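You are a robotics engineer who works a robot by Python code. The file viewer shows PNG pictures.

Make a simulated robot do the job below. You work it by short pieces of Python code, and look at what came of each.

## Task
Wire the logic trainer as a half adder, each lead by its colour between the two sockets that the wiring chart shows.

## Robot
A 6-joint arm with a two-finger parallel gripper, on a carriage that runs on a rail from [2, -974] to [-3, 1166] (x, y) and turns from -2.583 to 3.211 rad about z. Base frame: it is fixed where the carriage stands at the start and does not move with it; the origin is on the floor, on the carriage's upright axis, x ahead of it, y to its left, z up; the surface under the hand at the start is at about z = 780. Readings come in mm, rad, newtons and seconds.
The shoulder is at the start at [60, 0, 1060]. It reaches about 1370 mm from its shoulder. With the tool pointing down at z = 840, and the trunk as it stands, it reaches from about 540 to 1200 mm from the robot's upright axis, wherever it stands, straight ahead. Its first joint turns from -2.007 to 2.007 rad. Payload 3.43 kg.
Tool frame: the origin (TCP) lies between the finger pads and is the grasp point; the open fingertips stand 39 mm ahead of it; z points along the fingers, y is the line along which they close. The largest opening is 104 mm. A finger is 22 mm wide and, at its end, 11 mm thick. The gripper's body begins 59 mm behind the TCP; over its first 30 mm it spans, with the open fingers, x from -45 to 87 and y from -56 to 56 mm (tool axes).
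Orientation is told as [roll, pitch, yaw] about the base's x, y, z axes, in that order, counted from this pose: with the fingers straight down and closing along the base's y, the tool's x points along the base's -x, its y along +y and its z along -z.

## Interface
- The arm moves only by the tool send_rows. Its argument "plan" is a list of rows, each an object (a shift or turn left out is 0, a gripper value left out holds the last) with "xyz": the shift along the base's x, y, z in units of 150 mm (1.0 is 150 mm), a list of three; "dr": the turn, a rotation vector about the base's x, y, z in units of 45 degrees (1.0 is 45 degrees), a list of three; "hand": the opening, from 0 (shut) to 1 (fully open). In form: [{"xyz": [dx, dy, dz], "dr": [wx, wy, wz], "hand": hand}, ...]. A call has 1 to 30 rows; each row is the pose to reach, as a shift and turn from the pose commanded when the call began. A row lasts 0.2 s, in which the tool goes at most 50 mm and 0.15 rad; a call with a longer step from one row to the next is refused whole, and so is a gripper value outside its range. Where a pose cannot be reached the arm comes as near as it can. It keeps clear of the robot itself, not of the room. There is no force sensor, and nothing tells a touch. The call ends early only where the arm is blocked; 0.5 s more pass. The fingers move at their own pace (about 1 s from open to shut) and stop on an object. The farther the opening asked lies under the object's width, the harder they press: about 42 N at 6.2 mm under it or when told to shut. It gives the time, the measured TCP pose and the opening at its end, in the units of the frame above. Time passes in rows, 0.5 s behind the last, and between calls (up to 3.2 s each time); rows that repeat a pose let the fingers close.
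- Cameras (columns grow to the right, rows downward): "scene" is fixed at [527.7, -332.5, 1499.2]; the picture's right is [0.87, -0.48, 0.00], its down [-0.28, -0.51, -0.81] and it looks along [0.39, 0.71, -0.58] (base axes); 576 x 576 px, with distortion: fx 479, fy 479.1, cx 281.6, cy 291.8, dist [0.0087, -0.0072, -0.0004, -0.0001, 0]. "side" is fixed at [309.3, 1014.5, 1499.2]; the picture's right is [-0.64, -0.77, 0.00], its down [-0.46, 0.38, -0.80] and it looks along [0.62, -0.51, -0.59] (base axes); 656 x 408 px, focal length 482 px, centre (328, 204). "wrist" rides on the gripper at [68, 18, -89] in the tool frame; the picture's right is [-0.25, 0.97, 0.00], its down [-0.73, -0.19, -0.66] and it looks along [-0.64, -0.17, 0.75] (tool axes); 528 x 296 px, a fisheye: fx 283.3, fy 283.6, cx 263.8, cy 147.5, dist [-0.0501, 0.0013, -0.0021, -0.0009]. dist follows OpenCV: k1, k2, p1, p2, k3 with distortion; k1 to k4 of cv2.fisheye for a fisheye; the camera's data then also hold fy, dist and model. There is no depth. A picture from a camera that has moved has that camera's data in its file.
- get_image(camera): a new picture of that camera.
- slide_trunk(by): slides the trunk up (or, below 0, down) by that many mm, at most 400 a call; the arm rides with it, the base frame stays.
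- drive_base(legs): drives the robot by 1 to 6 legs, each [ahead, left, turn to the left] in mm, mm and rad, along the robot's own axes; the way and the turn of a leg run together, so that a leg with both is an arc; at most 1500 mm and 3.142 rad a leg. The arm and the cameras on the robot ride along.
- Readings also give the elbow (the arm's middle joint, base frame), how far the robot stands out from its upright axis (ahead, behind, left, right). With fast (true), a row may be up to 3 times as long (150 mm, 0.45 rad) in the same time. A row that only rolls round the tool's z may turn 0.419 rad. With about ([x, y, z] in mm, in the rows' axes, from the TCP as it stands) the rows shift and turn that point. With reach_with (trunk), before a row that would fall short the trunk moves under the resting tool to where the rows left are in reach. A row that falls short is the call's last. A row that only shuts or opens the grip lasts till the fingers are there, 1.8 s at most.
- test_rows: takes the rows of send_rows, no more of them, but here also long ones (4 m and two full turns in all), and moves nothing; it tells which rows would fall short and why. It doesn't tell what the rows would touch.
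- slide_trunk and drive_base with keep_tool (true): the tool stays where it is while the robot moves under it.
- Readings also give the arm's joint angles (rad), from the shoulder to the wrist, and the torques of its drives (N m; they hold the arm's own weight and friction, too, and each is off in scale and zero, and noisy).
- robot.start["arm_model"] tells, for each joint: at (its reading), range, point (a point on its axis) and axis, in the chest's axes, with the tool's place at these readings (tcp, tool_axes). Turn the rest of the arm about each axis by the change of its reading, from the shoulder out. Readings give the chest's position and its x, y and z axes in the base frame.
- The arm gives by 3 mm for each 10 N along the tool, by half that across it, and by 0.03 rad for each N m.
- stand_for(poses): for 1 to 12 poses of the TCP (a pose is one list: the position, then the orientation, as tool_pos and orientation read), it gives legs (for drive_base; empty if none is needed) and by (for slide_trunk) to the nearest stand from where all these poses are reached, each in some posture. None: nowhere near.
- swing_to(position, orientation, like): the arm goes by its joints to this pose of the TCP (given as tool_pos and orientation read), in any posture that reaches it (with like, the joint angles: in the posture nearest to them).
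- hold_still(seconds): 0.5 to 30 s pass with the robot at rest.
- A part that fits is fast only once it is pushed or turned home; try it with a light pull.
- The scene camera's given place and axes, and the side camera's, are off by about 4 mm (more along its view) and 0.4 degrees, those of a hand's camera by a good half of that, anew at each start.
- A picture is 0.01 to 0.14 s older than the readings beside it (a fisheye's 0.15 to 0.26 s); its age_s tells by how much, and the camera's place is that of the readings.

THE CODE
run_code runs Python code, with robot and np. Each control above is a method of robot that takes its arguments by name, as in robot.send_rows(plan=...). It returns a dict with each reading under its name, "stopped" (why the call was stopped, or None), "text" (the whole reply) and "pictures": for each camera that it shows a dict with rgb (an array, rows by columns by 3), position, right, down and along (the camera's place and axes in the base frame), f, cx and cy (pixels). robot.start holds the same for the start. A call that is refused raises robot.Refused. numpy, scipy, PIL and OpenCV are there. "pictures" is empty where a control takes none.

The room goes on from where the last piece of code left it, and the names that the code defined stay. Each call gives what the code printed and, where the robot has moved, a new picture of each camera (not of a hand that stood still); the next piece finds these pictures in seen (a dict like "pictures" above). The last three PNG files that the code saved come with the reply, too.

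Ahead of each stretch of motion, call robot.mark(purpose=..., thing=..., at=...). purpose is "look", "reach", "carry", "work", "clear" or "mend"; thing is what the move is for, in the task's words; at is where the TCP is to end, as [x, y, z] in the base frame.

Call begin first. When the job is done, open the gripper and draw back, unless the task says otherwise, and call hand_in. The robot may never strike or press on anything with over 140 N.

Request:
begin()

```text
The code runs in /workdir/runs/start0.
t: 0.0
tool_pos: [985.2, -80.0, 1110.7]
orientation: [0.0, 0.001, -0.001]
opening: 103.9
joint angles: [0.087, 0.766, 0.0, 1.353, 0.0, 1.023, -0.087]
joint torques: [-1.76, -47.05, -0.04, -21.21, 0.49, 0.13, 0.37]
elbow: [567.2, -44.3, 1526.3]
trunk travel left (down, up): [-675.0, 315.0]
robot x, y, heading: [-2.6, -0.5, -0.005]
stands out: [1044.0, 303.0, 1397.0, 1204.0]
chest position: [-0.4, 1.0, 1060.3]
chest axes: [[1.0, 0.0, 0.0], [0.0, 1.0, 0.0], [0.0, 0.0, 1.0]]
at 0 s; pictures: scene, wrist, side
```

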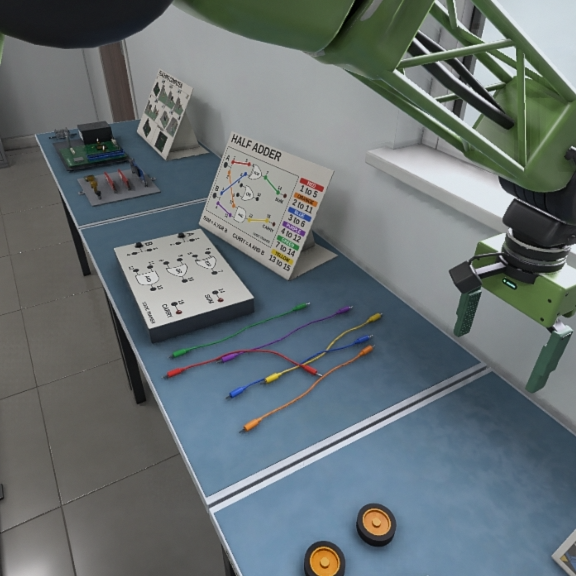

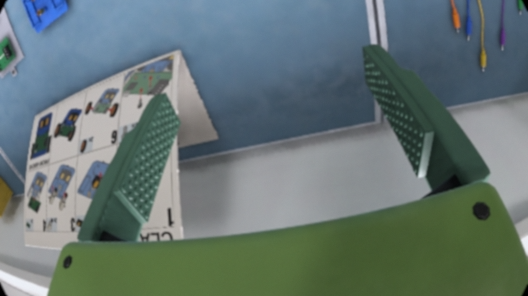

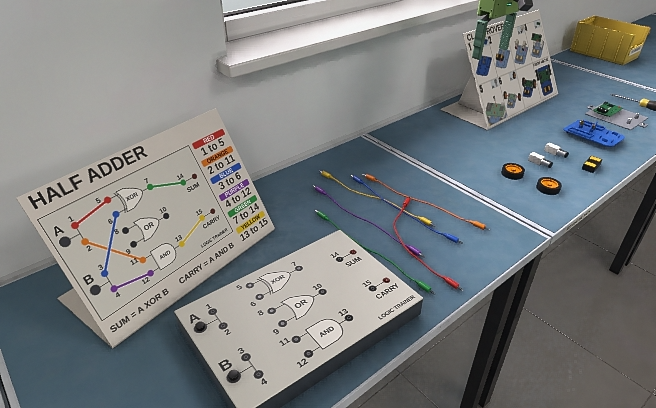

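```python
import numpy as np, cv2, json
from PIL import Image
print(robot.start.keys())
for k,v in robot.start.items():
    if k not in('pictures',): print(k, v)
P=robot.start['pictures']
for c in P:
    print(c,{k:(v if k!='rgb' else v.shape) for k,v in P[c].items()})
def crop(img,x0,y0,x1,y1,s,name):
    im=Image.fromarray(img[y0:y1,x0:x1]).resize(((x1-x0)*s,(y1-y0)*s),Image.LANCZOS); im.save(name)
crop(P['side']['rgb'],10,100,290,350,4,'a.png')
crop(P['side']['rgb'],160,150,500,408,4,'b.png')
crop(P['scene']['rgb'],100,200,400,450,4,'c.png')
```

```text
dict_keys(['stopped', 'text', 't', 'tool_pos', 'orientation', 'opening', 'joint angles', 'joint torques', 'elbow', 'trunk travel left (down, up)', 'robot x, y, heading', 'stands out', 'chest position', 'chest axes', 'pictures', 'arm_model'])
stopped None
text t: 0.0
tool_pos: [985.2, -80.0, 1110.7]
orientation: [0.0, 0.001, -0.001]
opening: 103.9
joint angles: [0.087, 0.766, 0.0, 1.353, 0.0, 1.023, -0.087]
joint torques: [-1.76, -47.05, -0.04, -21.21, 0.49, 0.13, 0.37]
elbow: [567.2, -44.3, 1526.3]
trunk travel left (down, up): [-675.0, 315.0]
robot x, y, heading: [-2.6, -0.5, -0.005]
stands out: [1044.0, 303.0, 1397.0, 1204.0]
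chest position: [-0.4, 1.0, 1060.3]
chest axes: [[1.0, 0.0, 0.0], [0.0, 1.0, 0.0], [0.0, 0.0, 1.0]]
t 0.0
tool_pos [985.2, -80.0, 1110.7]
orientation [0.0, 0.001, -0.001]
opening 103.9
joint angles [0.087, 0.766, 0.0, 1.353, 0.0, 1.023, -0.087]
joint torques [-1.76, -47.05, -0.04, -21.21, 0.49, 0.13, 0.37]
elbow [567.2, -44.3, 1526.3]
trunk travel left (down, up) [-675.0, 315.0]
robot x, y, heading [-2.6, -0.5, -0.005]
stands out [1044.0, 303.0, 1397.0, 1204.0]
chest position [-0.4, 1.0, 1060.3]
chest axes [[1.0, 0.0, 0.0], [0.0, 1.0, 0.0], [0.0, 0.0, 1.0]]
arm_model {'at': [0.08709, 0.7662, 0.0, 1.35211, 0.0, 1.02329, -0.08692], 'range': [[-1.95477, 1.95477], [-0.31416, 2.70526], [0.0, 0.0], [0.03491, 2.56563], [-2.86234, 2.86234], [-2.00713, 2.00713], [-3.00197, 3.00197]], 'point': [[60.0, 0.0, -100.0], [60.0, 0.0, 0.0], [203.0, -12.5, 149.1], [570.0, -44.5, 465.0], [719.3, -57.5, 428.0], [985.3, -80.7, 265.1], [985.3, -80.7, 195.1]], 'axis': [[0.0, 0.0, -1.0], [0.0869, 0.9962, 0.0], [0.0, 0.0, 0.0], [0.0869, 0.9962, 0.0], [0.8506, -0.0742, -0.5206], [0.0869, 0.9962, 0.0], [0.0001, 0.0, -1.0]], 'slides': [False, False, False, False, False, False, False], 'tcp': [985.3, -80.7, 50.6], 'tool_axes': [[-1.0, 0.0, -0.0001], [0.0, 1.0, 0.0], [0.0001, 0.0, -1.0]]}
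scene {'position': array([ 527.7, -332.5, 1499.2]), 'right': array([ 0.8749, -0.4843,  0.    ]), 'down': array([-0.2821, -0.5096, -0.8129]), 'along': array([ 0.3937,  0.7112, -0.5824]), 'f': 479.0, 'cx': 281.6, 'cy': 291.8, 'fy': 479.1, 'dist': array([ 0.0087, -0.0072, -0.0004, -0.0001,  0.    ]), 'model': 'radial', 'age_s': 0.09, 'rgb': (576, 576, 3)}
wrist {'position': array([ 916.8,  -63.8, 1199.9]), 'right': array([ 2.512e-01,  9.679e-01, -7.000e-04]), 'down': array([ 0.7302, -0.1891,  0.6566]), 'along': array([ 0.6353, -0.1655, -0.7543]), 'f': 283.3, 'cx': 263.8, 'cy': 147.5, 'fy': 283.6, 'dist': array([-0.0501,  0.0013, -0.0021, -0.0009]), 'model': 'fisheye', 'age_s': 0.222, 'rgb': (296, 528, 3)}
side {'position': array([ 309.3, 1014.5, 1499.2]), 'right': array([-0.6354, -0.7722,  0.    ]), 'down': array([-0.4583,  0.3772, -0.8048]), 'along': array([ 0.6214, -0.5114, -0.5935]), 'f': 482.3, 'cx': 328.0, 'cy': 204.0, 'age_s': 0.075, 'rgb': (408, 656, 3)}
at 0 s; pictures: a.png, b.png, c.png
```

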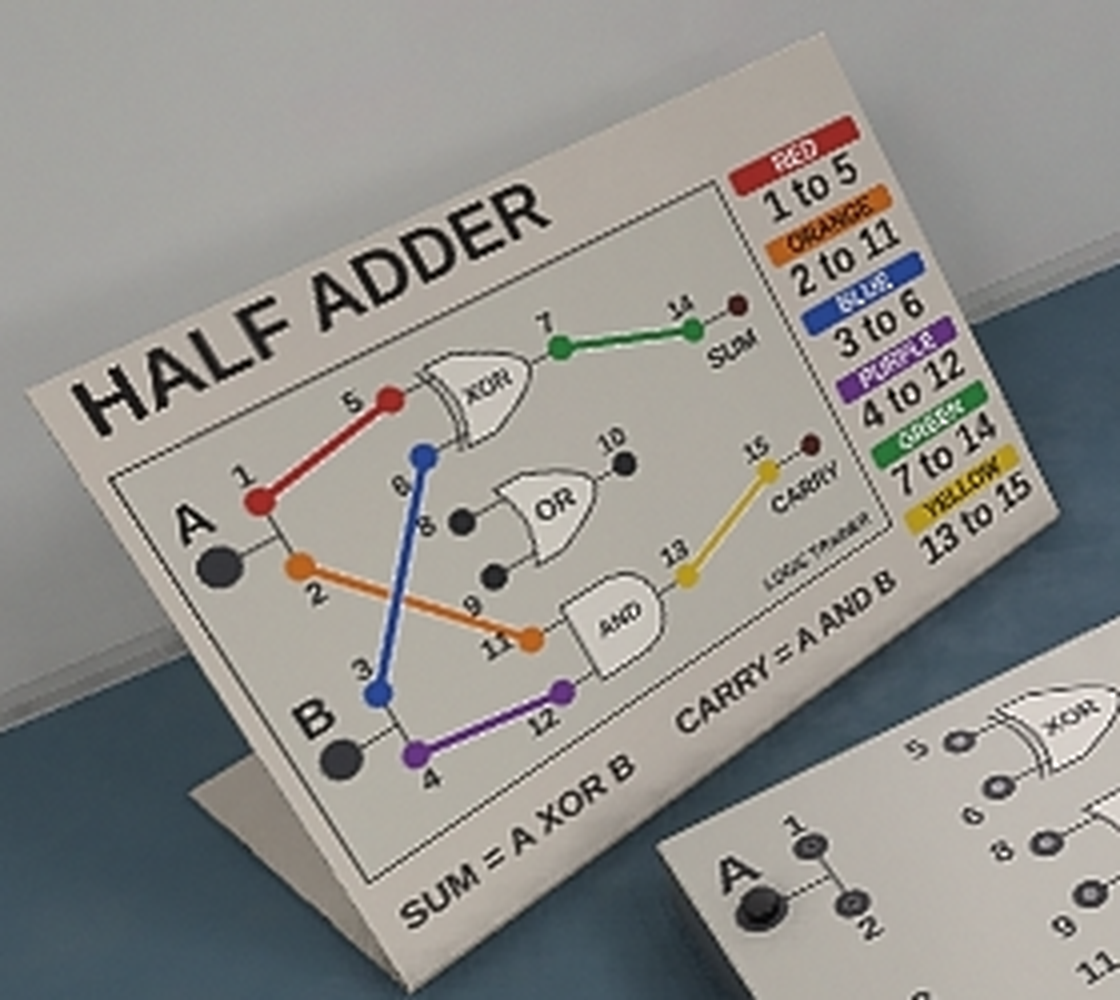

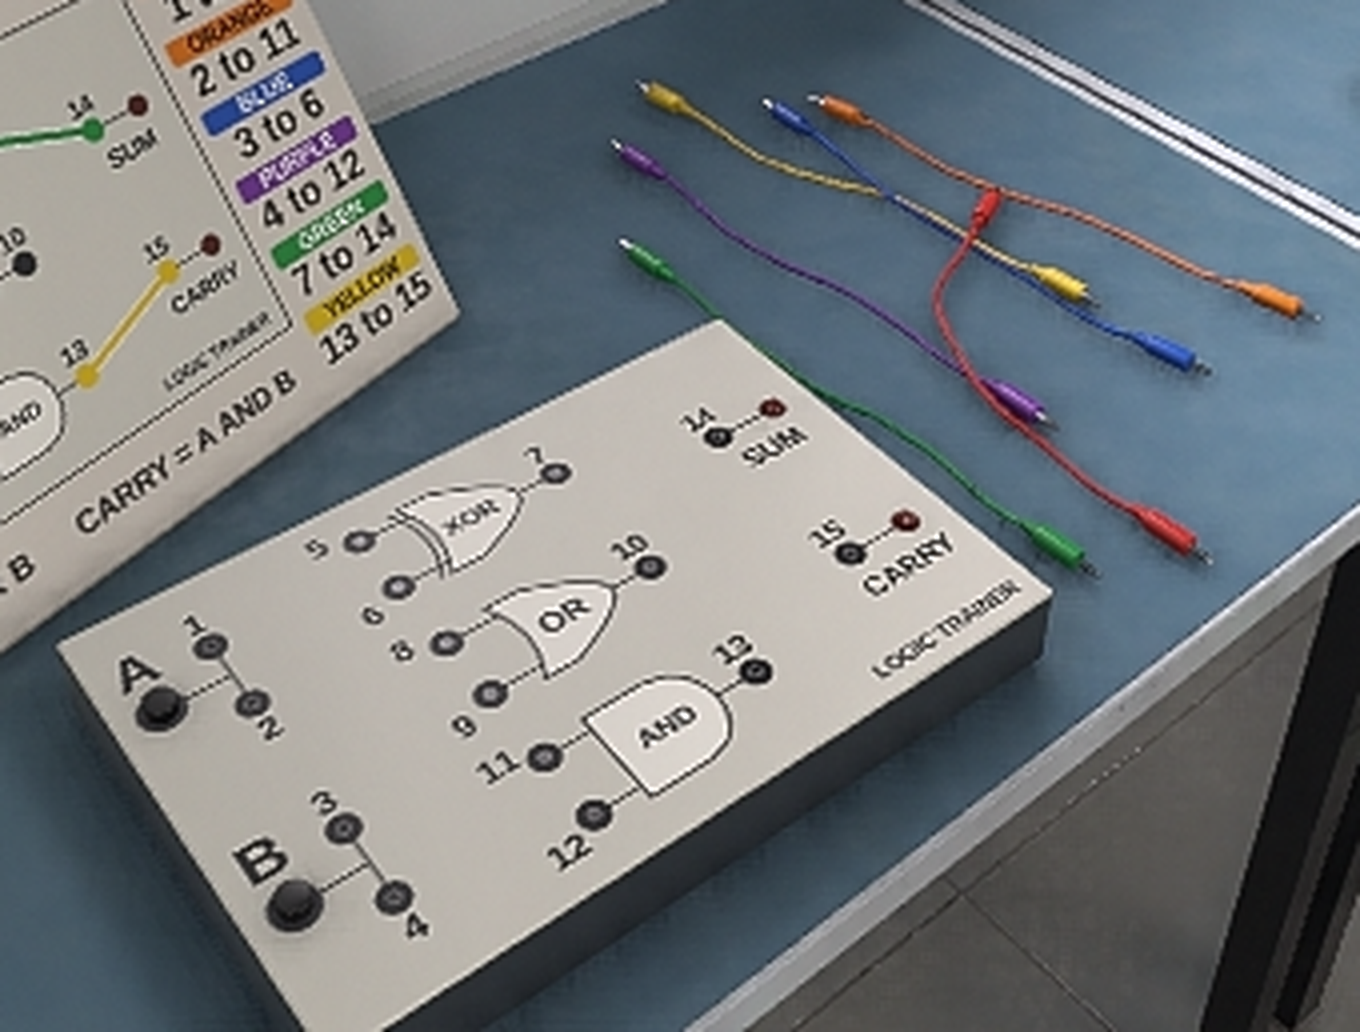

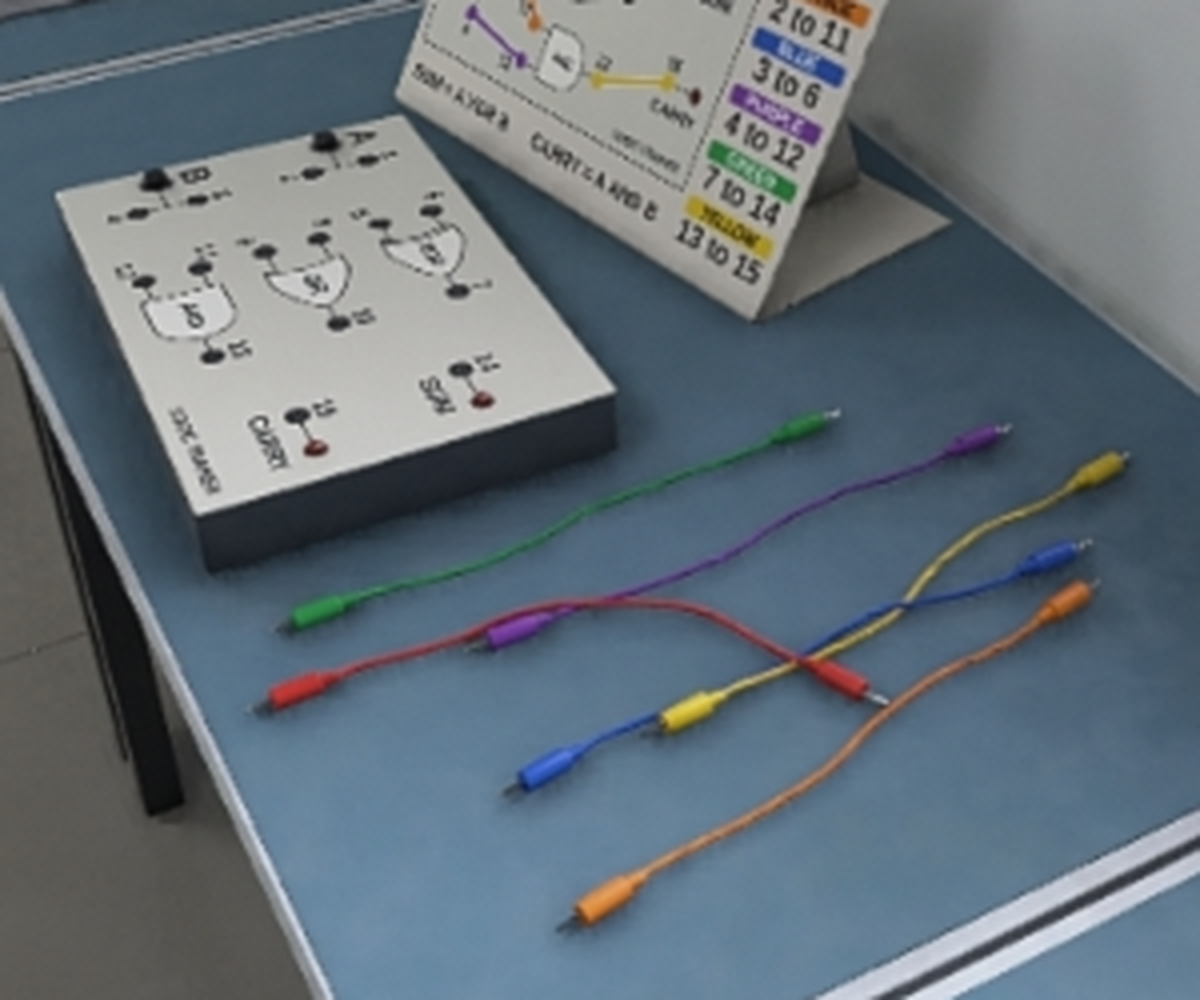

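```python
lib=r'''
import numpy as np, cv2
from PIL import Image
from scipy.spatial.transform import Rotation as Rot
from scipy.optimize import least_squares
def Kof(c): return np.array([[c['f'],0,c['cx']],[0,c.get('fy',c['f']),c['cy']],[0,0,1.]])
def Rof(c): return np.array([c['right'],c['down'],c['along']],float)
def proj(c,X):
    X=np.atleast_2d(np.asarray(X,float)); Y=(X-c['position'])@Rof(c).T
    K=Kof(c); m=c.get('model')
    if m=='fisheye':
        r=np.hypot(Y[:,0],Y[:,1]); th=np.arctan2(r,Y[:,2]); k=c['dist']
        td=th*(1+k[0]*th**2+k[1]*th**4+k[2]*th**6+k[3]*th**8); s=td/np.maximum(r,1e-9)
        return np.stack([K[0,0]*Y[:,0]*s+K[0,2],K[1,1]*Y[:,1]*s+K[1,2]],1)
    d=c.get('dist',np.zeros(5))
    return cv2.projectPoints(Y.reshape(-1,1,3),np.zeros(3),np.zeros(3),K,np.asarray(d,float))[0].reshape(-1,2)
def ray(c,uv):
    uv=np.atleast_2d(np.asarray(uv,float)); K=Kof(c); m=c.get('model')
    if m=='fisheye':
        x=(uv[:,0]-K[0,2])/K[0,0]; y=(uv[:,1]-K[1,2])/K[1,1]; td=np.hypot(x,y); th=td.copy(); k=c['dist']
        for i in range(20):
            f=th*(1+k[0]*th**2+k[1]*th**4+k[2]*th**6+k[3]*th**8)-td
            g=1+3*k[0]*th**2+5*k[1]*th**4+7*k[2]*th**6+9*k[3]*th**8
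            th=th-f/g
        s=np.sin(th)/np.maximum(td,1e-12); D=np.stack([x*s,y*s,np.cos(th)],1)
    else:
        n=cv2.undistortPoints(uv.reshape(-1,1,2),K,np.asarray(c.get('dist',np.zeros(5)),float)).reshape(-1,2)
        D=np.c_[n,np.ones(len(n))]; D/=np.linalg.norm(D,axis=1)[:,None]
    return D@Rof(c)
def onz(c,uv,z):
    D=ray(c,uv); t=(z-c['position'][2])/D[:,2]; return c['position']+D*t[:,None]
def tri(obs):
    A=np.zeros((3,3)); b=np.zeros(3)
    for c,uv in obs:
        d=ray(c,uv)[0]; M=np.eye(3)-np.outer(d,d); A+=M; b+=M@c['position']
    X=np.linalg.solve(A,b)
    return X,[np.round(proj(c,X)[0]-uv,2) for c,uv in obs]
def crop(img,x0,y0,x1,y1,s,name,pts=None,grid=0,gam=1.0):
    a=np.clip(np.asarray(img,float)[y0:y1,x0:x1],0,255)
    if gam!=1: a=255*(a/255)**gam
    im=cv2.resize(a.astype(np.float32),None,fx=s,fy=s,interpolation=cv2.INTER_CUBIC); im=np.clip(im,0,255).astype(np.uint8).copy()
    if grid:
        for x in range((x0//grid+1)*grid,x1,grid):
            X=int((x-x0+.5)*s); cv2.line(im,(X,0),(X,8),(255,255,0),1); cv2.putText(im,str(x),(X-12,20),0,.4,(255,255,0),1)
        for y in range((y0//grid+1)*grid,y1,grid):
            Y=int((y-y0+.5)*s); cv2.line(im,(0,Y),(8,Y),(255,255,0),1); cv2.putText(im,str(y),(10,Y+4),0,.4,(255,255,0),1)
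    if pts is not None:
        for p in np.atleast_2d(pts):
            cv2.drawMarker(im,(int(round((p[0]-x0+.5)*s)),int(round((p[1]-y0+.5)*s))),(255,0,255),cv2.MARKER_CROSS,9,1)
    if name: Image.fromarray(im).save(name)
    return im
'''
open('lib.py','w').write(lib); exec(lib)
def avg(cam,n=8):
    ims=[]; 
    for i in range(n):
        r=robot.get_image(camera=cam); c=r['pictures'][cam]; ims.append(c['rgb'].astype(float))
    c=dict(c); c['rgb']=np.mean(ims,0); return c
import time
t=time.time()
S0=avg('scene'); D0=avg('side'); W0=avg('wrist',4)
print(time.time()-t, robot.get_image(camera='side')['text'])
crop(S0['rgb'],105,220,265,345,8,'a.png',grid=10)
crop(D0['rgb'],170,220,430,408,5,'b.png',grid=10)
```

```text
10.831419944763184 taken
at 0 s; pictures: a.png, b.png
```

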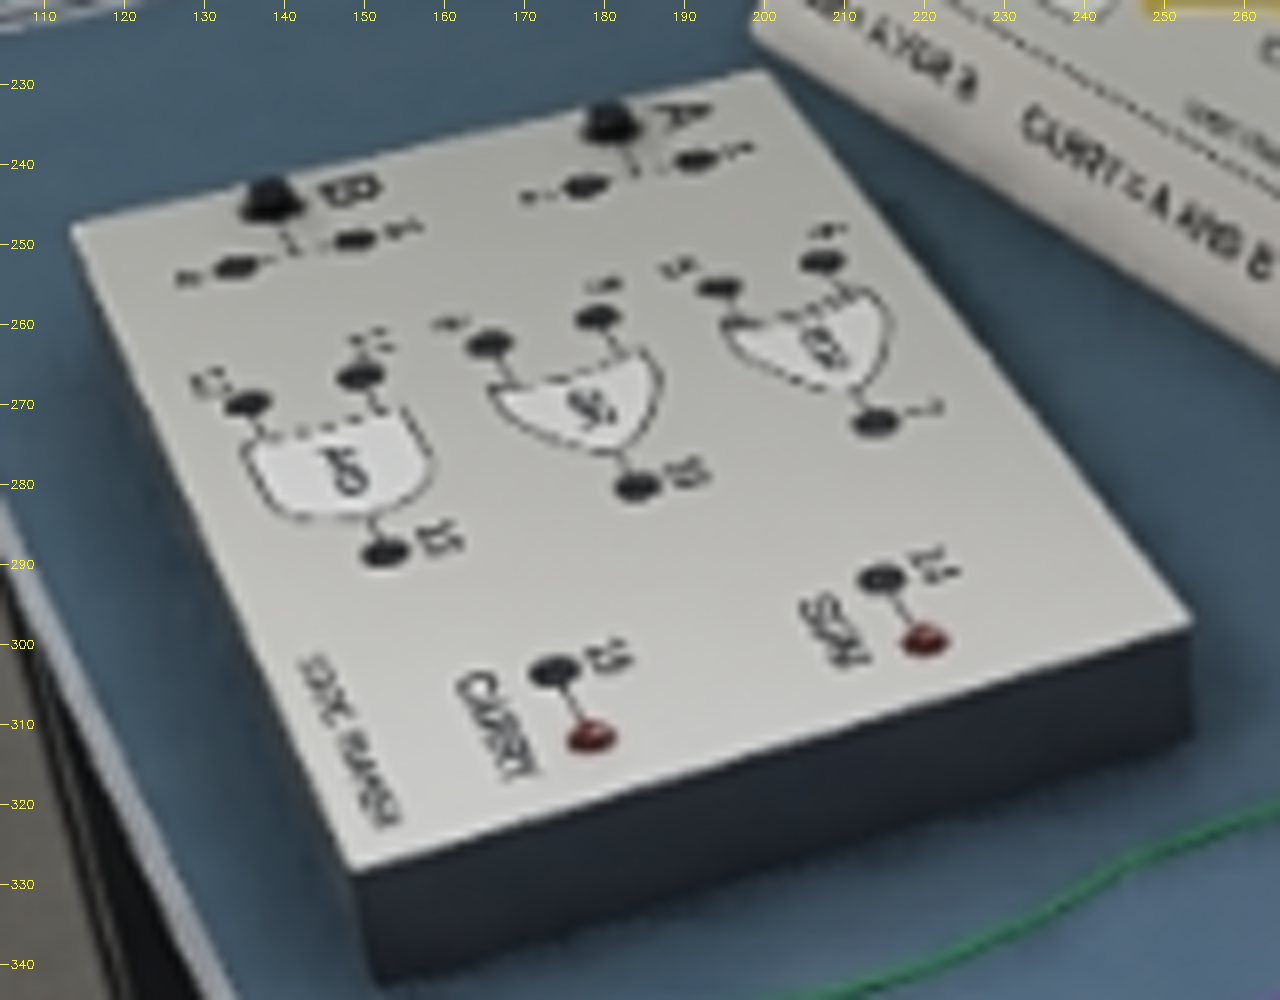

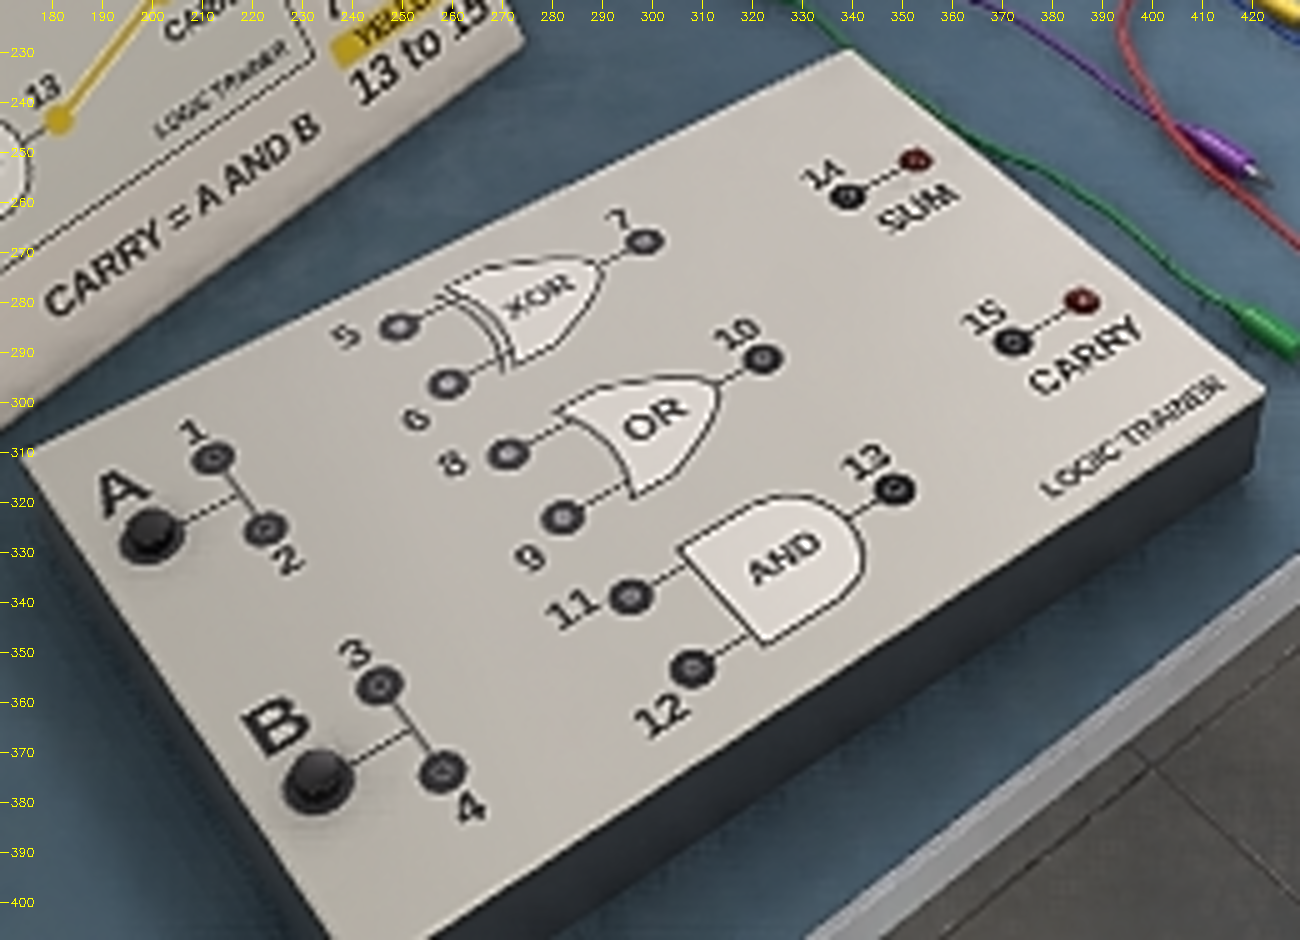

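```python
def u8(p,x0,y0,s): return np.array([p[0]/s+x0-.5,p[1]/s+y0-.5])
sc={1:(695,160),2:(586,186),3:(354,240),4:(235,267),5:(822,262),6:(718,287),7:(875,422),8:(598,317),9:(489,343),10:(637,486),11:(360,376),12:(247,403),13:(385,552),14:(881,579),15:(554,671),'L1':(924,640),'L2':(591,737),'c1':(765,68),'c2':(1194,620),'c3':(353,871)}
sd={1:(213,458),2:(265,528),3:(379,685),4:(442,772),5:(398,327),6:(448,384),7:(645,241),8:(508,454),9:(563,517),10:(763,358),11:(631,597),12:(692,668),13:(894,489),14:(847,196),15:(1013,342),'L1':(915,160),'L2':(1081,301),'c1':(20,456),'c2':(850,48),'c3':(1267,390)}
def refine(img,uv,r=4.5):
    g=img.mean(2); uv=np.array(uv,float)
    for it in range(3):
        x0,y0=int(uv[0])-8,int(uv[1])-8; a=g[y0:y0+18,x0:x0+18]; yy,xx=np.mgrid[y0:y0+18,x0:x0+18]
        bg=np.percentile(a,75); w=np.clip((bg-a)/bg-0.15,0,0.3)*(((xx-uv[0])**2+(yy-uv[1])**2*1.6)<r*r)
        uv=np.array([(w*xx).sum(),(w*yy).sum()])/w.sum()
    return uv
SC={k:u8(v,105,220,8) for k,v in sc.items()}; SD={k:u8(v,170,220,5) for k,v in sd.items()}
SK={}
for k in sc:
    X,e=tri([(S0,SC[k]),(D0,SD[k])]); SK[k]=X; print(k,np.round(X,1),e)
crop(S0['rgb'],155,295,275,440,8,'a.png',grid=10)
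crop(S0['rgb'],275,295,395,390,10,'b.png',grid=10)
crop(D0['rgb'],305,160,500,305,7,'c.png',grid=10)
```

```text
1 [875.5 809.4 844.3] [array([ 0.64, -0.91]), array([1.01, 1.39])]
2 [836.7 810.6 844.1] [array([ 0.7 , -0.93]), array([1.1 , 1.47])]
3 [757.3 813.9 844. ] [array([ 0.92, -1.04]), array([1.42, 1.81])]
4 [717.8 815.5 843.9] [array([ 0.96, -1.01]), array([1.49, 1.84])]
5 [888.9 725.3 843.5] [array([ 0.68, -0.97]), array([0.99, 1.33])]
6 [852.9 726.4 843.7] [array([ 0.72, -0.96]), array([1.04, 1.37])]
7 [867.4 626.8 843.2] [array([ 0.77, -1.03]), array([1.01, 1.29])]
8 [812.2 727.9 843.3] [array([ 0.73, -0.91]), array([1.05, 1.33])]
9 [776.4 729.2 843.6] [array([ 0.84, -0.97]), array([1.2 , 1.47])]
10 [790.7 629.5 842.7] [array([ 0.91, -1.06]), array([1.19, 1.4 ])]
11 [734.8 730.8 843. ] [array([ 0.94, -1.  ]), array([1.34, 1.59])]
12 [699.4 732.2 843.2] [array([ 1.06, -1.04]), array([1.52, 1.73])]
13 [713.8 632.8 842.4] [array([ 1.12, -1.12]), array([1.47, 1.59])]
14 [837.4 549.  842.2] [array([ 0.94, -1.16]), array([1.13, 1.35])]
15 [738.6 552.3 841.9] [array([ 1.08, -1.11]), array([1.31, 1.38])]
L1 [836.2 514.2 842.6] [array([ 0.89, -1.1 ]), array([1.04, 1.21])]
L2 [737.7 517.8 841.9] [array([ 1.09, -1.12]), array([1.28, 1.32])]
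c1 [920.7 861.1 843.8] [array([ 0.45, -0.71]), array([0.77, 1.09])]
c2 [909. 487. 841.] [array([ 0.69, -0.96]), array([0.8 , 0.99])]
c3 [663.8 495.6 839.6] [array([ 1.35, -1.18]), array([1.57, 1.42])]
at 0 s; pictures: a.png, b.png, c.png
```

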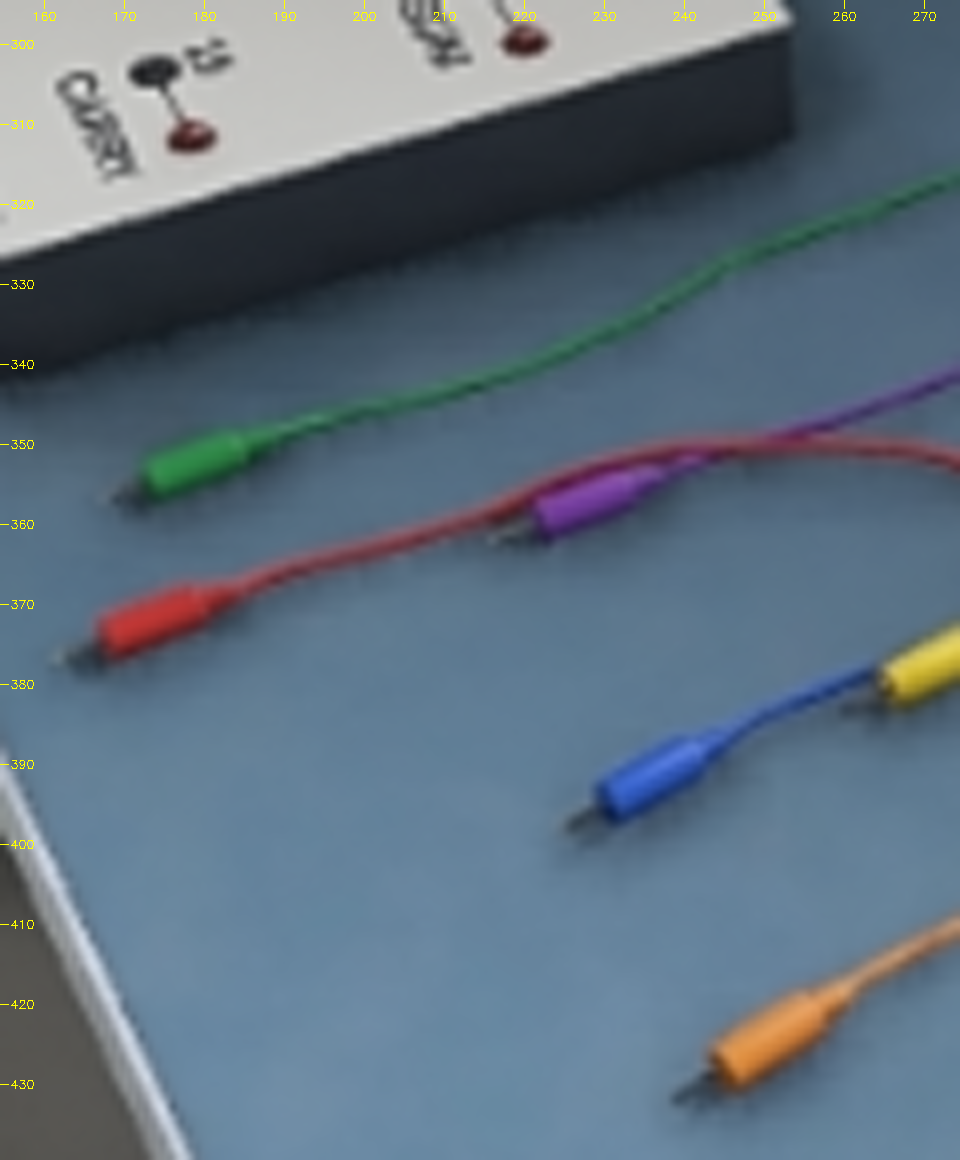

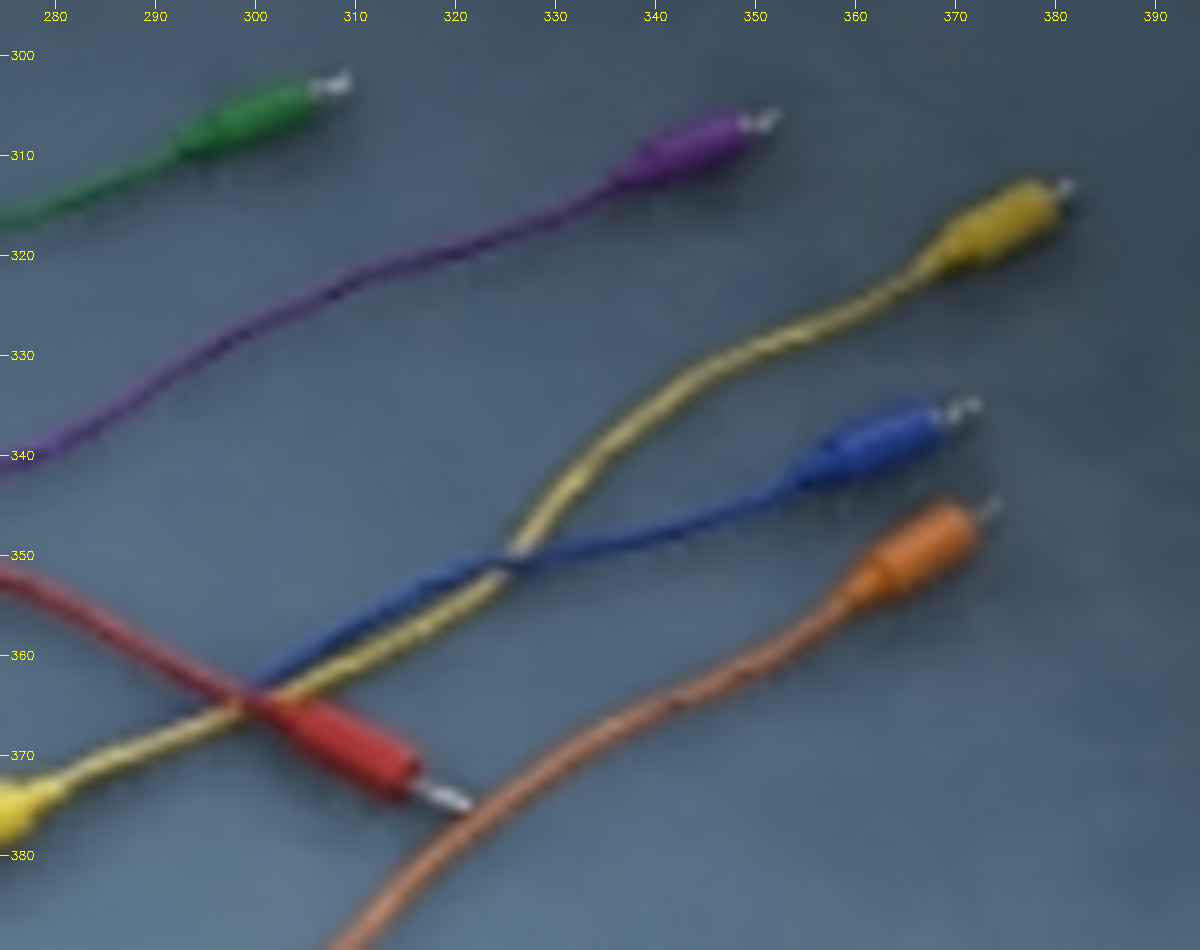

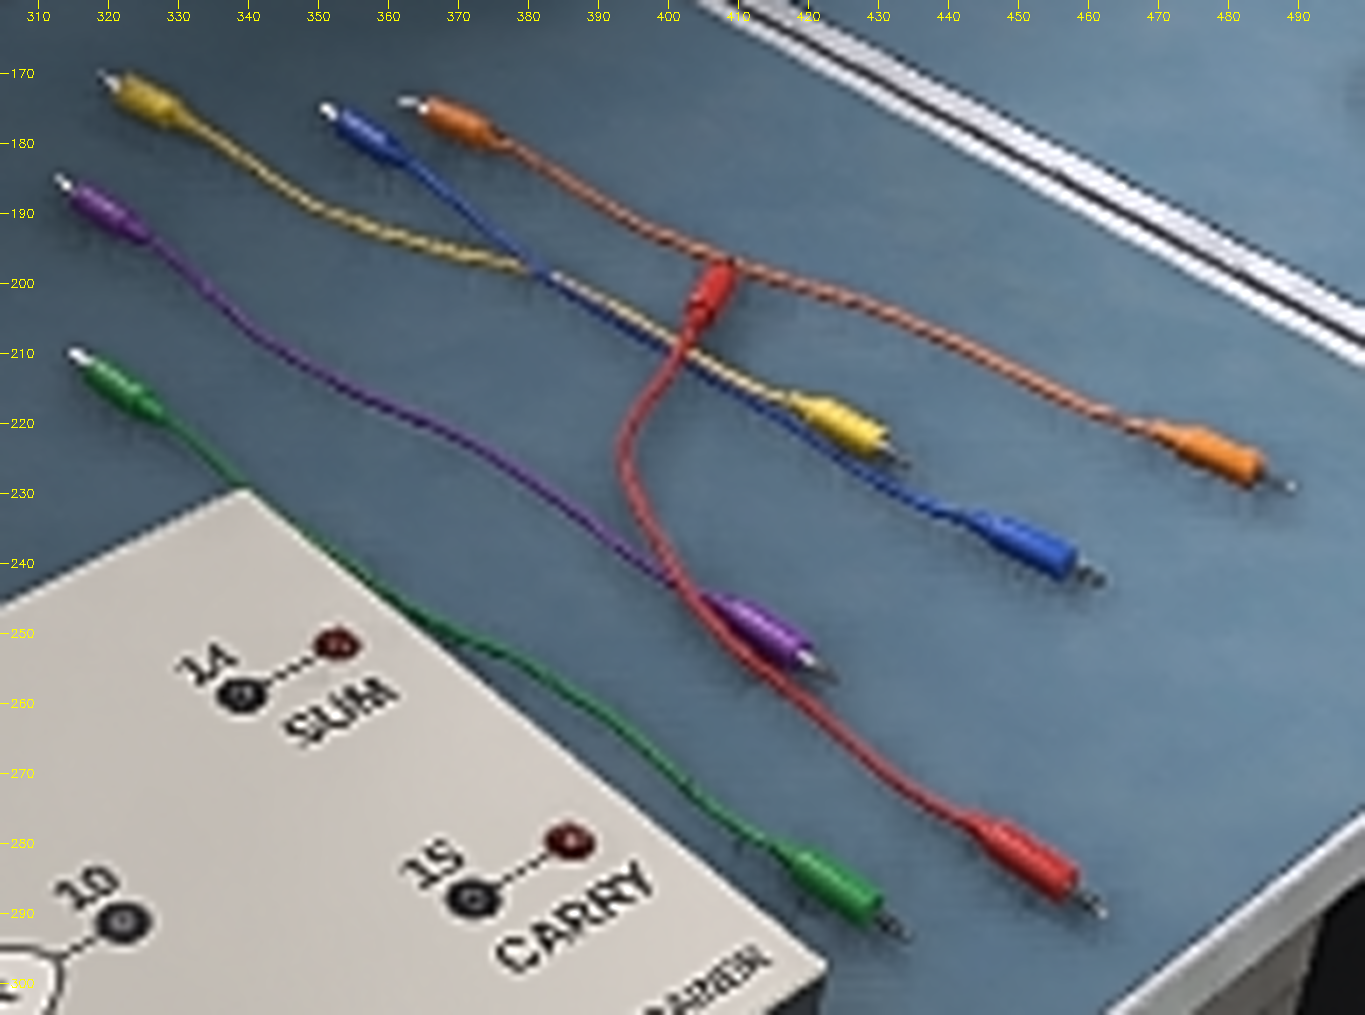

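```python
# (tip, body front, body back, boot end)
psc={'gN':[u8(p,155,295,8) for p in [(105,497),(148,478),(243,447),(280,436)]],
'rN':[u8(p,155,295,8) for p in [(53,660),(103,638),(202,603),(240,592)]],
'pN':[u8(p,155,295,8) for p in [(490,539),(540,519),(635,485),(668,473)]],
'bN':[u8(p,155,295,8) for p in [(565,826),(607,802),(697,753),(728,736)]],
'oN':[u8(p,155,295,8) for p in [(674,1100),(724,1069),(819,1012),(852,992)]],
'gF':[u8(p,275,295,10) for p in [(352,80),(308,95),(212,135),(180,150)]],
'pF':[u8(p,275,295,10) for p in [(780,116),(738,133),(648,167),(616,182)]],
'yF':[u8(p,275,295,10) for p in [(1074,182),(1045,197),(955,243),(922,263)]],
'bF':[u8(p,275,295,10) for p in [(980,403),(932,421),(835,460),(800,476)]],
'oF':[u8(p,275,295,10) for p in [(1000,502),(965,522),(880,570),(845,594)]],
'rF':[u8(p,275,295,10) for p in [(472,806),(408,777),(300,722),(262,706)]]}
psd={'gN':[(908,938),(872,909),(800,863),(775,848)],'rN':[(1107,914),(1068,884),(990,835),(962,820)],'pN':[(836,679),(803,654),(730,610),(705,598)],
'bN':[(1106,582),(1068,562),(990,527),(962,519)],'oN':[(1297,488),(1257,468),(1180,438),(1150,430)],'gF':[(69,352),(92,368),(143,402),(162,413)],'pF':[(55,177),(76,194),(125,224),(147,236)],
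'yF':[(99,75),(120,86),(172,110),(192,120)],'bF':[(320,106),(341,121),(388,148),(406,160)],'oF':[(398,100),(428,108),(482,129),(502,140)],'rF':[(735,250),(720,270),(700,315),(690,335)]}
PL={}
for k in psc:
    Xs=[tri([(S0,a),(D0,u8(b,305,160,7))])[0] for a,b in zip(psc[k],psd[k])]
    PL[k]=np.array(Xs); d=Xs[0]-Xs[3]
    print(k,np.round(Xs,0).tolist(),np.round(np.linalg.norm(np.diff(Xs,axis=0),axis=1),1),np.round(np.degrees(np.arctan2(d[1],d[0])),1))
def top(c,z,x0=600,x1=1250,y0=100,y1=950,s=1.4):
    # picture up = +x, right = -y
    xs=np.arange(x1,x0,-1/s); ys=np.arange(y1,y0,-1/s); X,Y=np.meshgrid(xs,ys,indexing='ij')
    uv=proj(c,np.c_[X.ravel(),Y.ravel(),np.full(X.size,z)]).astype(np.float32).reshape(*X.shape,2)
    im=np.clip(cv2.remap(c['rgb'].astype(np.float32),uv[...,0],uv[...,1],cv2.INTER_CUBIC),0,255).astype(np.uint8)
    for x in range((x0//50+1)*50,x1,50): cv2.putText(im,'-'+str(x),(0,int((x1-x)*s)+4),0,.4,(255,255,0),1)
    for y in range((y0//50+1)*50,y1,50): cv2.putText(im,'|'+str(y),(int((y1-y)*s)-2,10),0,.4,(255,255,0),1)
    return im
Image.fromarray(top(S0,790)).save('a.png'); Image.fromarray(top(D0,790)).save('b.png')
# chart corners
for a,b in [((231.5,132),(16.2,197.5)),((334,169),(216,108)),((288.5,280),(274.5,228)),((198,224),(112.5,348))]:
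    print(tri([(S0,np.array(a)),(D0,np.array(b))]))
```

```text
gN [[680.0, 437.0, 797.0], [693.0, 438.0, 799.0], [719.0, 439.0, 797.0], [729.0, 439.0, 796.0]] [12.6 26.3 10. ] -178.2
rN [[651.0, 386.0, 797.0], [664.0, 387.0, 798.0], [691.0, 388.0, 797.0], [701.0, 388.0, 796.0]] [13.5 26.7 10.1] -178.0
pN [[764.0, 373.0, 798.0], [777.0, 373.0, 799.0], [806.0, 374.0, 797.0], [816.0, 375.0, 796.0]] [13.9 28.3  9.9] -177.6
bN [[741.0, 273.0, 798.0], [753.0, 275.0, 798.0], [780.0, 280.0, 797.0], [789.0, 282.0, 796.0]] [12.8 27.2  9.8] -168.8
oN [[730.0, 187.0, 798.0], [744.0, 189.0, 798.0], [770.0, 194.0, 797.0], [780.0, 197.0, 795.0]] [13.9 27.  10.3] -168.8
gF [[1042.0, 452.0, 799.0], [1029.0, 452.0, 799.0], [1002.0, 451.0, 799.0], [993.0, 450.0, 799.0]] [12.6 27.   9.2] 3.0
pF [[1127.0, 391.0, 799.0], [1114.0, 391.0, 798.0], [1087.0, 390.0, 799.0], [1077.0, 389.0, 799.0]] [12.4 27.1 10.5] 3.1
yF [[1171.0, 336.0, 800.0], [1161.0, 334.0, 800.0], [1133.0, 330.0, 800.0], [1122.0, 329.0, 800.0]] [10.5 28.5 10.5] 7.6
bF [[1103.0, 283.0, 799.0], [1090.0, 283.0, 798.0], [1063.0, 283.0, 799.0], [1054.0, 283.0, 799.0]] [12.8 26.4  9.6] -0.1
oF [[1088.0, 256.0, 797.0], [1075.0, 253.0, 799.0], [1049.0, 248.0, 800.0], [1040.0, 247.0, 799.0]] [13.2 26.   9.9] 10.4
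rF [[936.0, 232.0, 800.0], [930.0, 246.0, 800.0], [918.0, 270.0, 799.0], [914.0, 279.0, 797.0]] [14.9 26.8 10.1] -64.8
(array([1096.02447827, 1001.21290367, 1055.11814597]), [array([ 0.26, -0.8 ]), array([0.77, 1.31])])
(array([1189.70800113,  598.07323627, 1056.82160827]), [array([-0.2 ,  0.34]), array([-0.18, -0.47])])
(array([1046.49849175,  564.56851554,  797.54574271]), [array([ 0.55, -0.89]), array([0.68, 0.94])])
(array([950.74062361, 969.18382127, 799.81658903]), [array([ 0.41, -0.66]), array([0.77, 1.12])])
at 0 s; pictures: a.png, b.png
```

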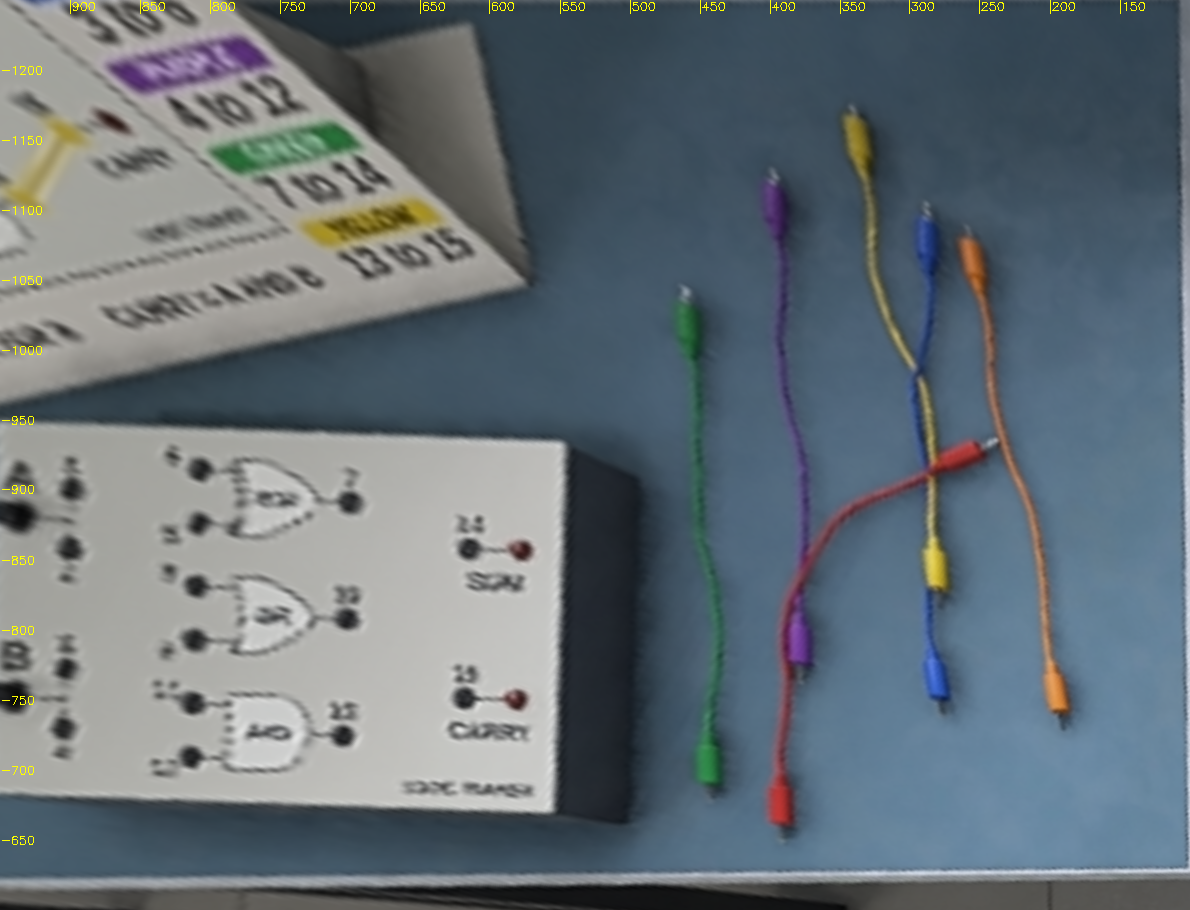

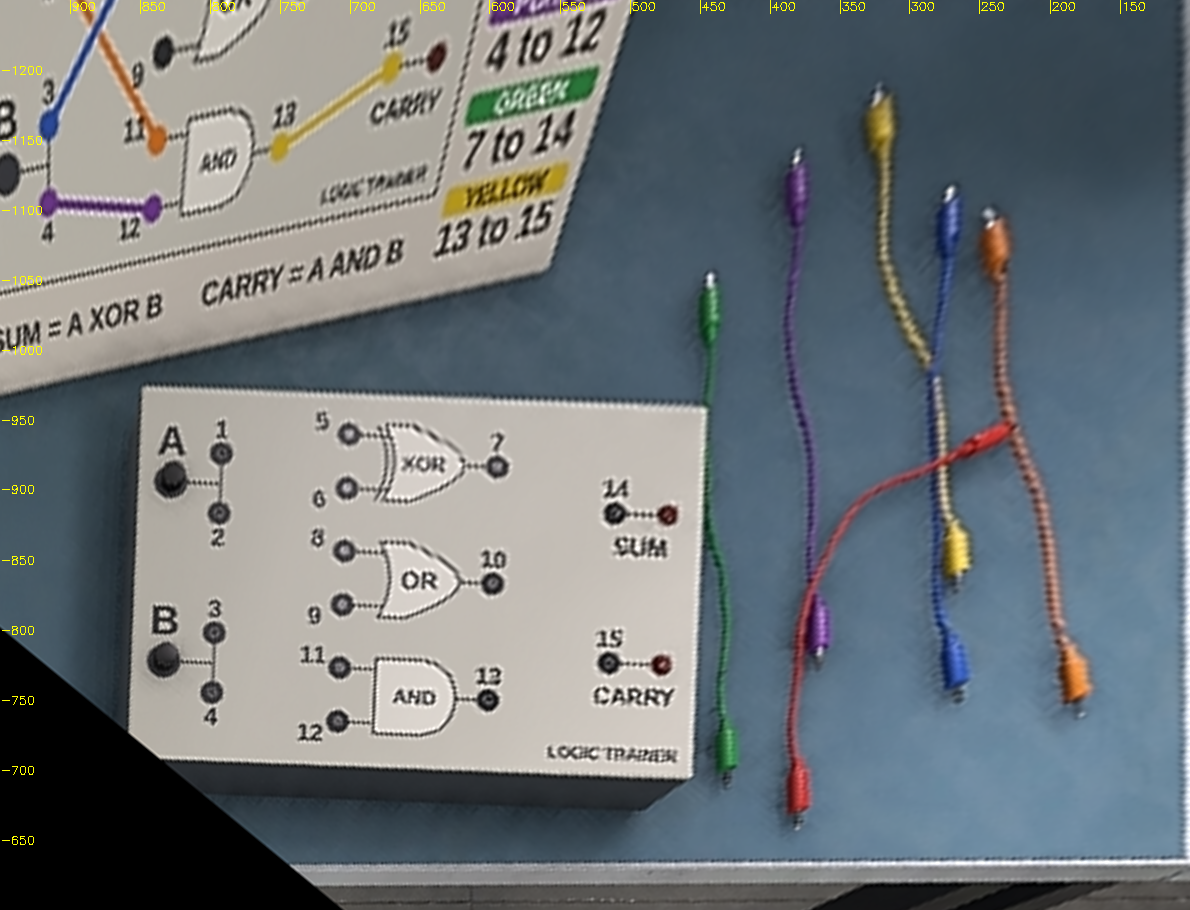

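```python
R0=np.diag([-1.,1,-1])
def Rtool(o): return Rot.from_euler('xyz',o).as_matrix()@R0
st=robot.start
Tp=np.array(st['tool_pos']); Rt=Rtool(st['orientation'])
pts=np.array([[0,0,0],[11,52,39],[-11,52,39],[11,-52,39],[-11,-52,39],[68,18,-89],[87,56,-59],[87,-56,-59],[-45,56,-59],[-45,-56,-59],[0,0,-144.5],[0,0,-214.5]])
W=Tp+pts@Rt.T
crop(S0['rgb'],426,150,576,400,5,'a.png',pts=proj(S0,W),grid=10,gam=.8)
crop(D0['rgb'],450,0,560,90,9,'b.png',pts=proj(D0,W),grid=10,gam=.8)
crop(W0['rgb'],0,0,528,296,3,'c.png',pts=proj(W0,W[:5]),grid=20)
print(Rof(W0)@Rt,(W0['position']-Tp)@Rt)
```

```text
[[-2.50232549e-01  9.68150716e-01  4.49767717e-04]
 [-7.29731770e-01 -1.88369706e-01 -6.57330060e-01]
 [-6.36219164e-01 -1.64864617e-01  7.53664158e-01]] [ 68.50533157  16.13159191 -89.13153925]
at 0 s; pictures: a.png, b.png, c.png
```

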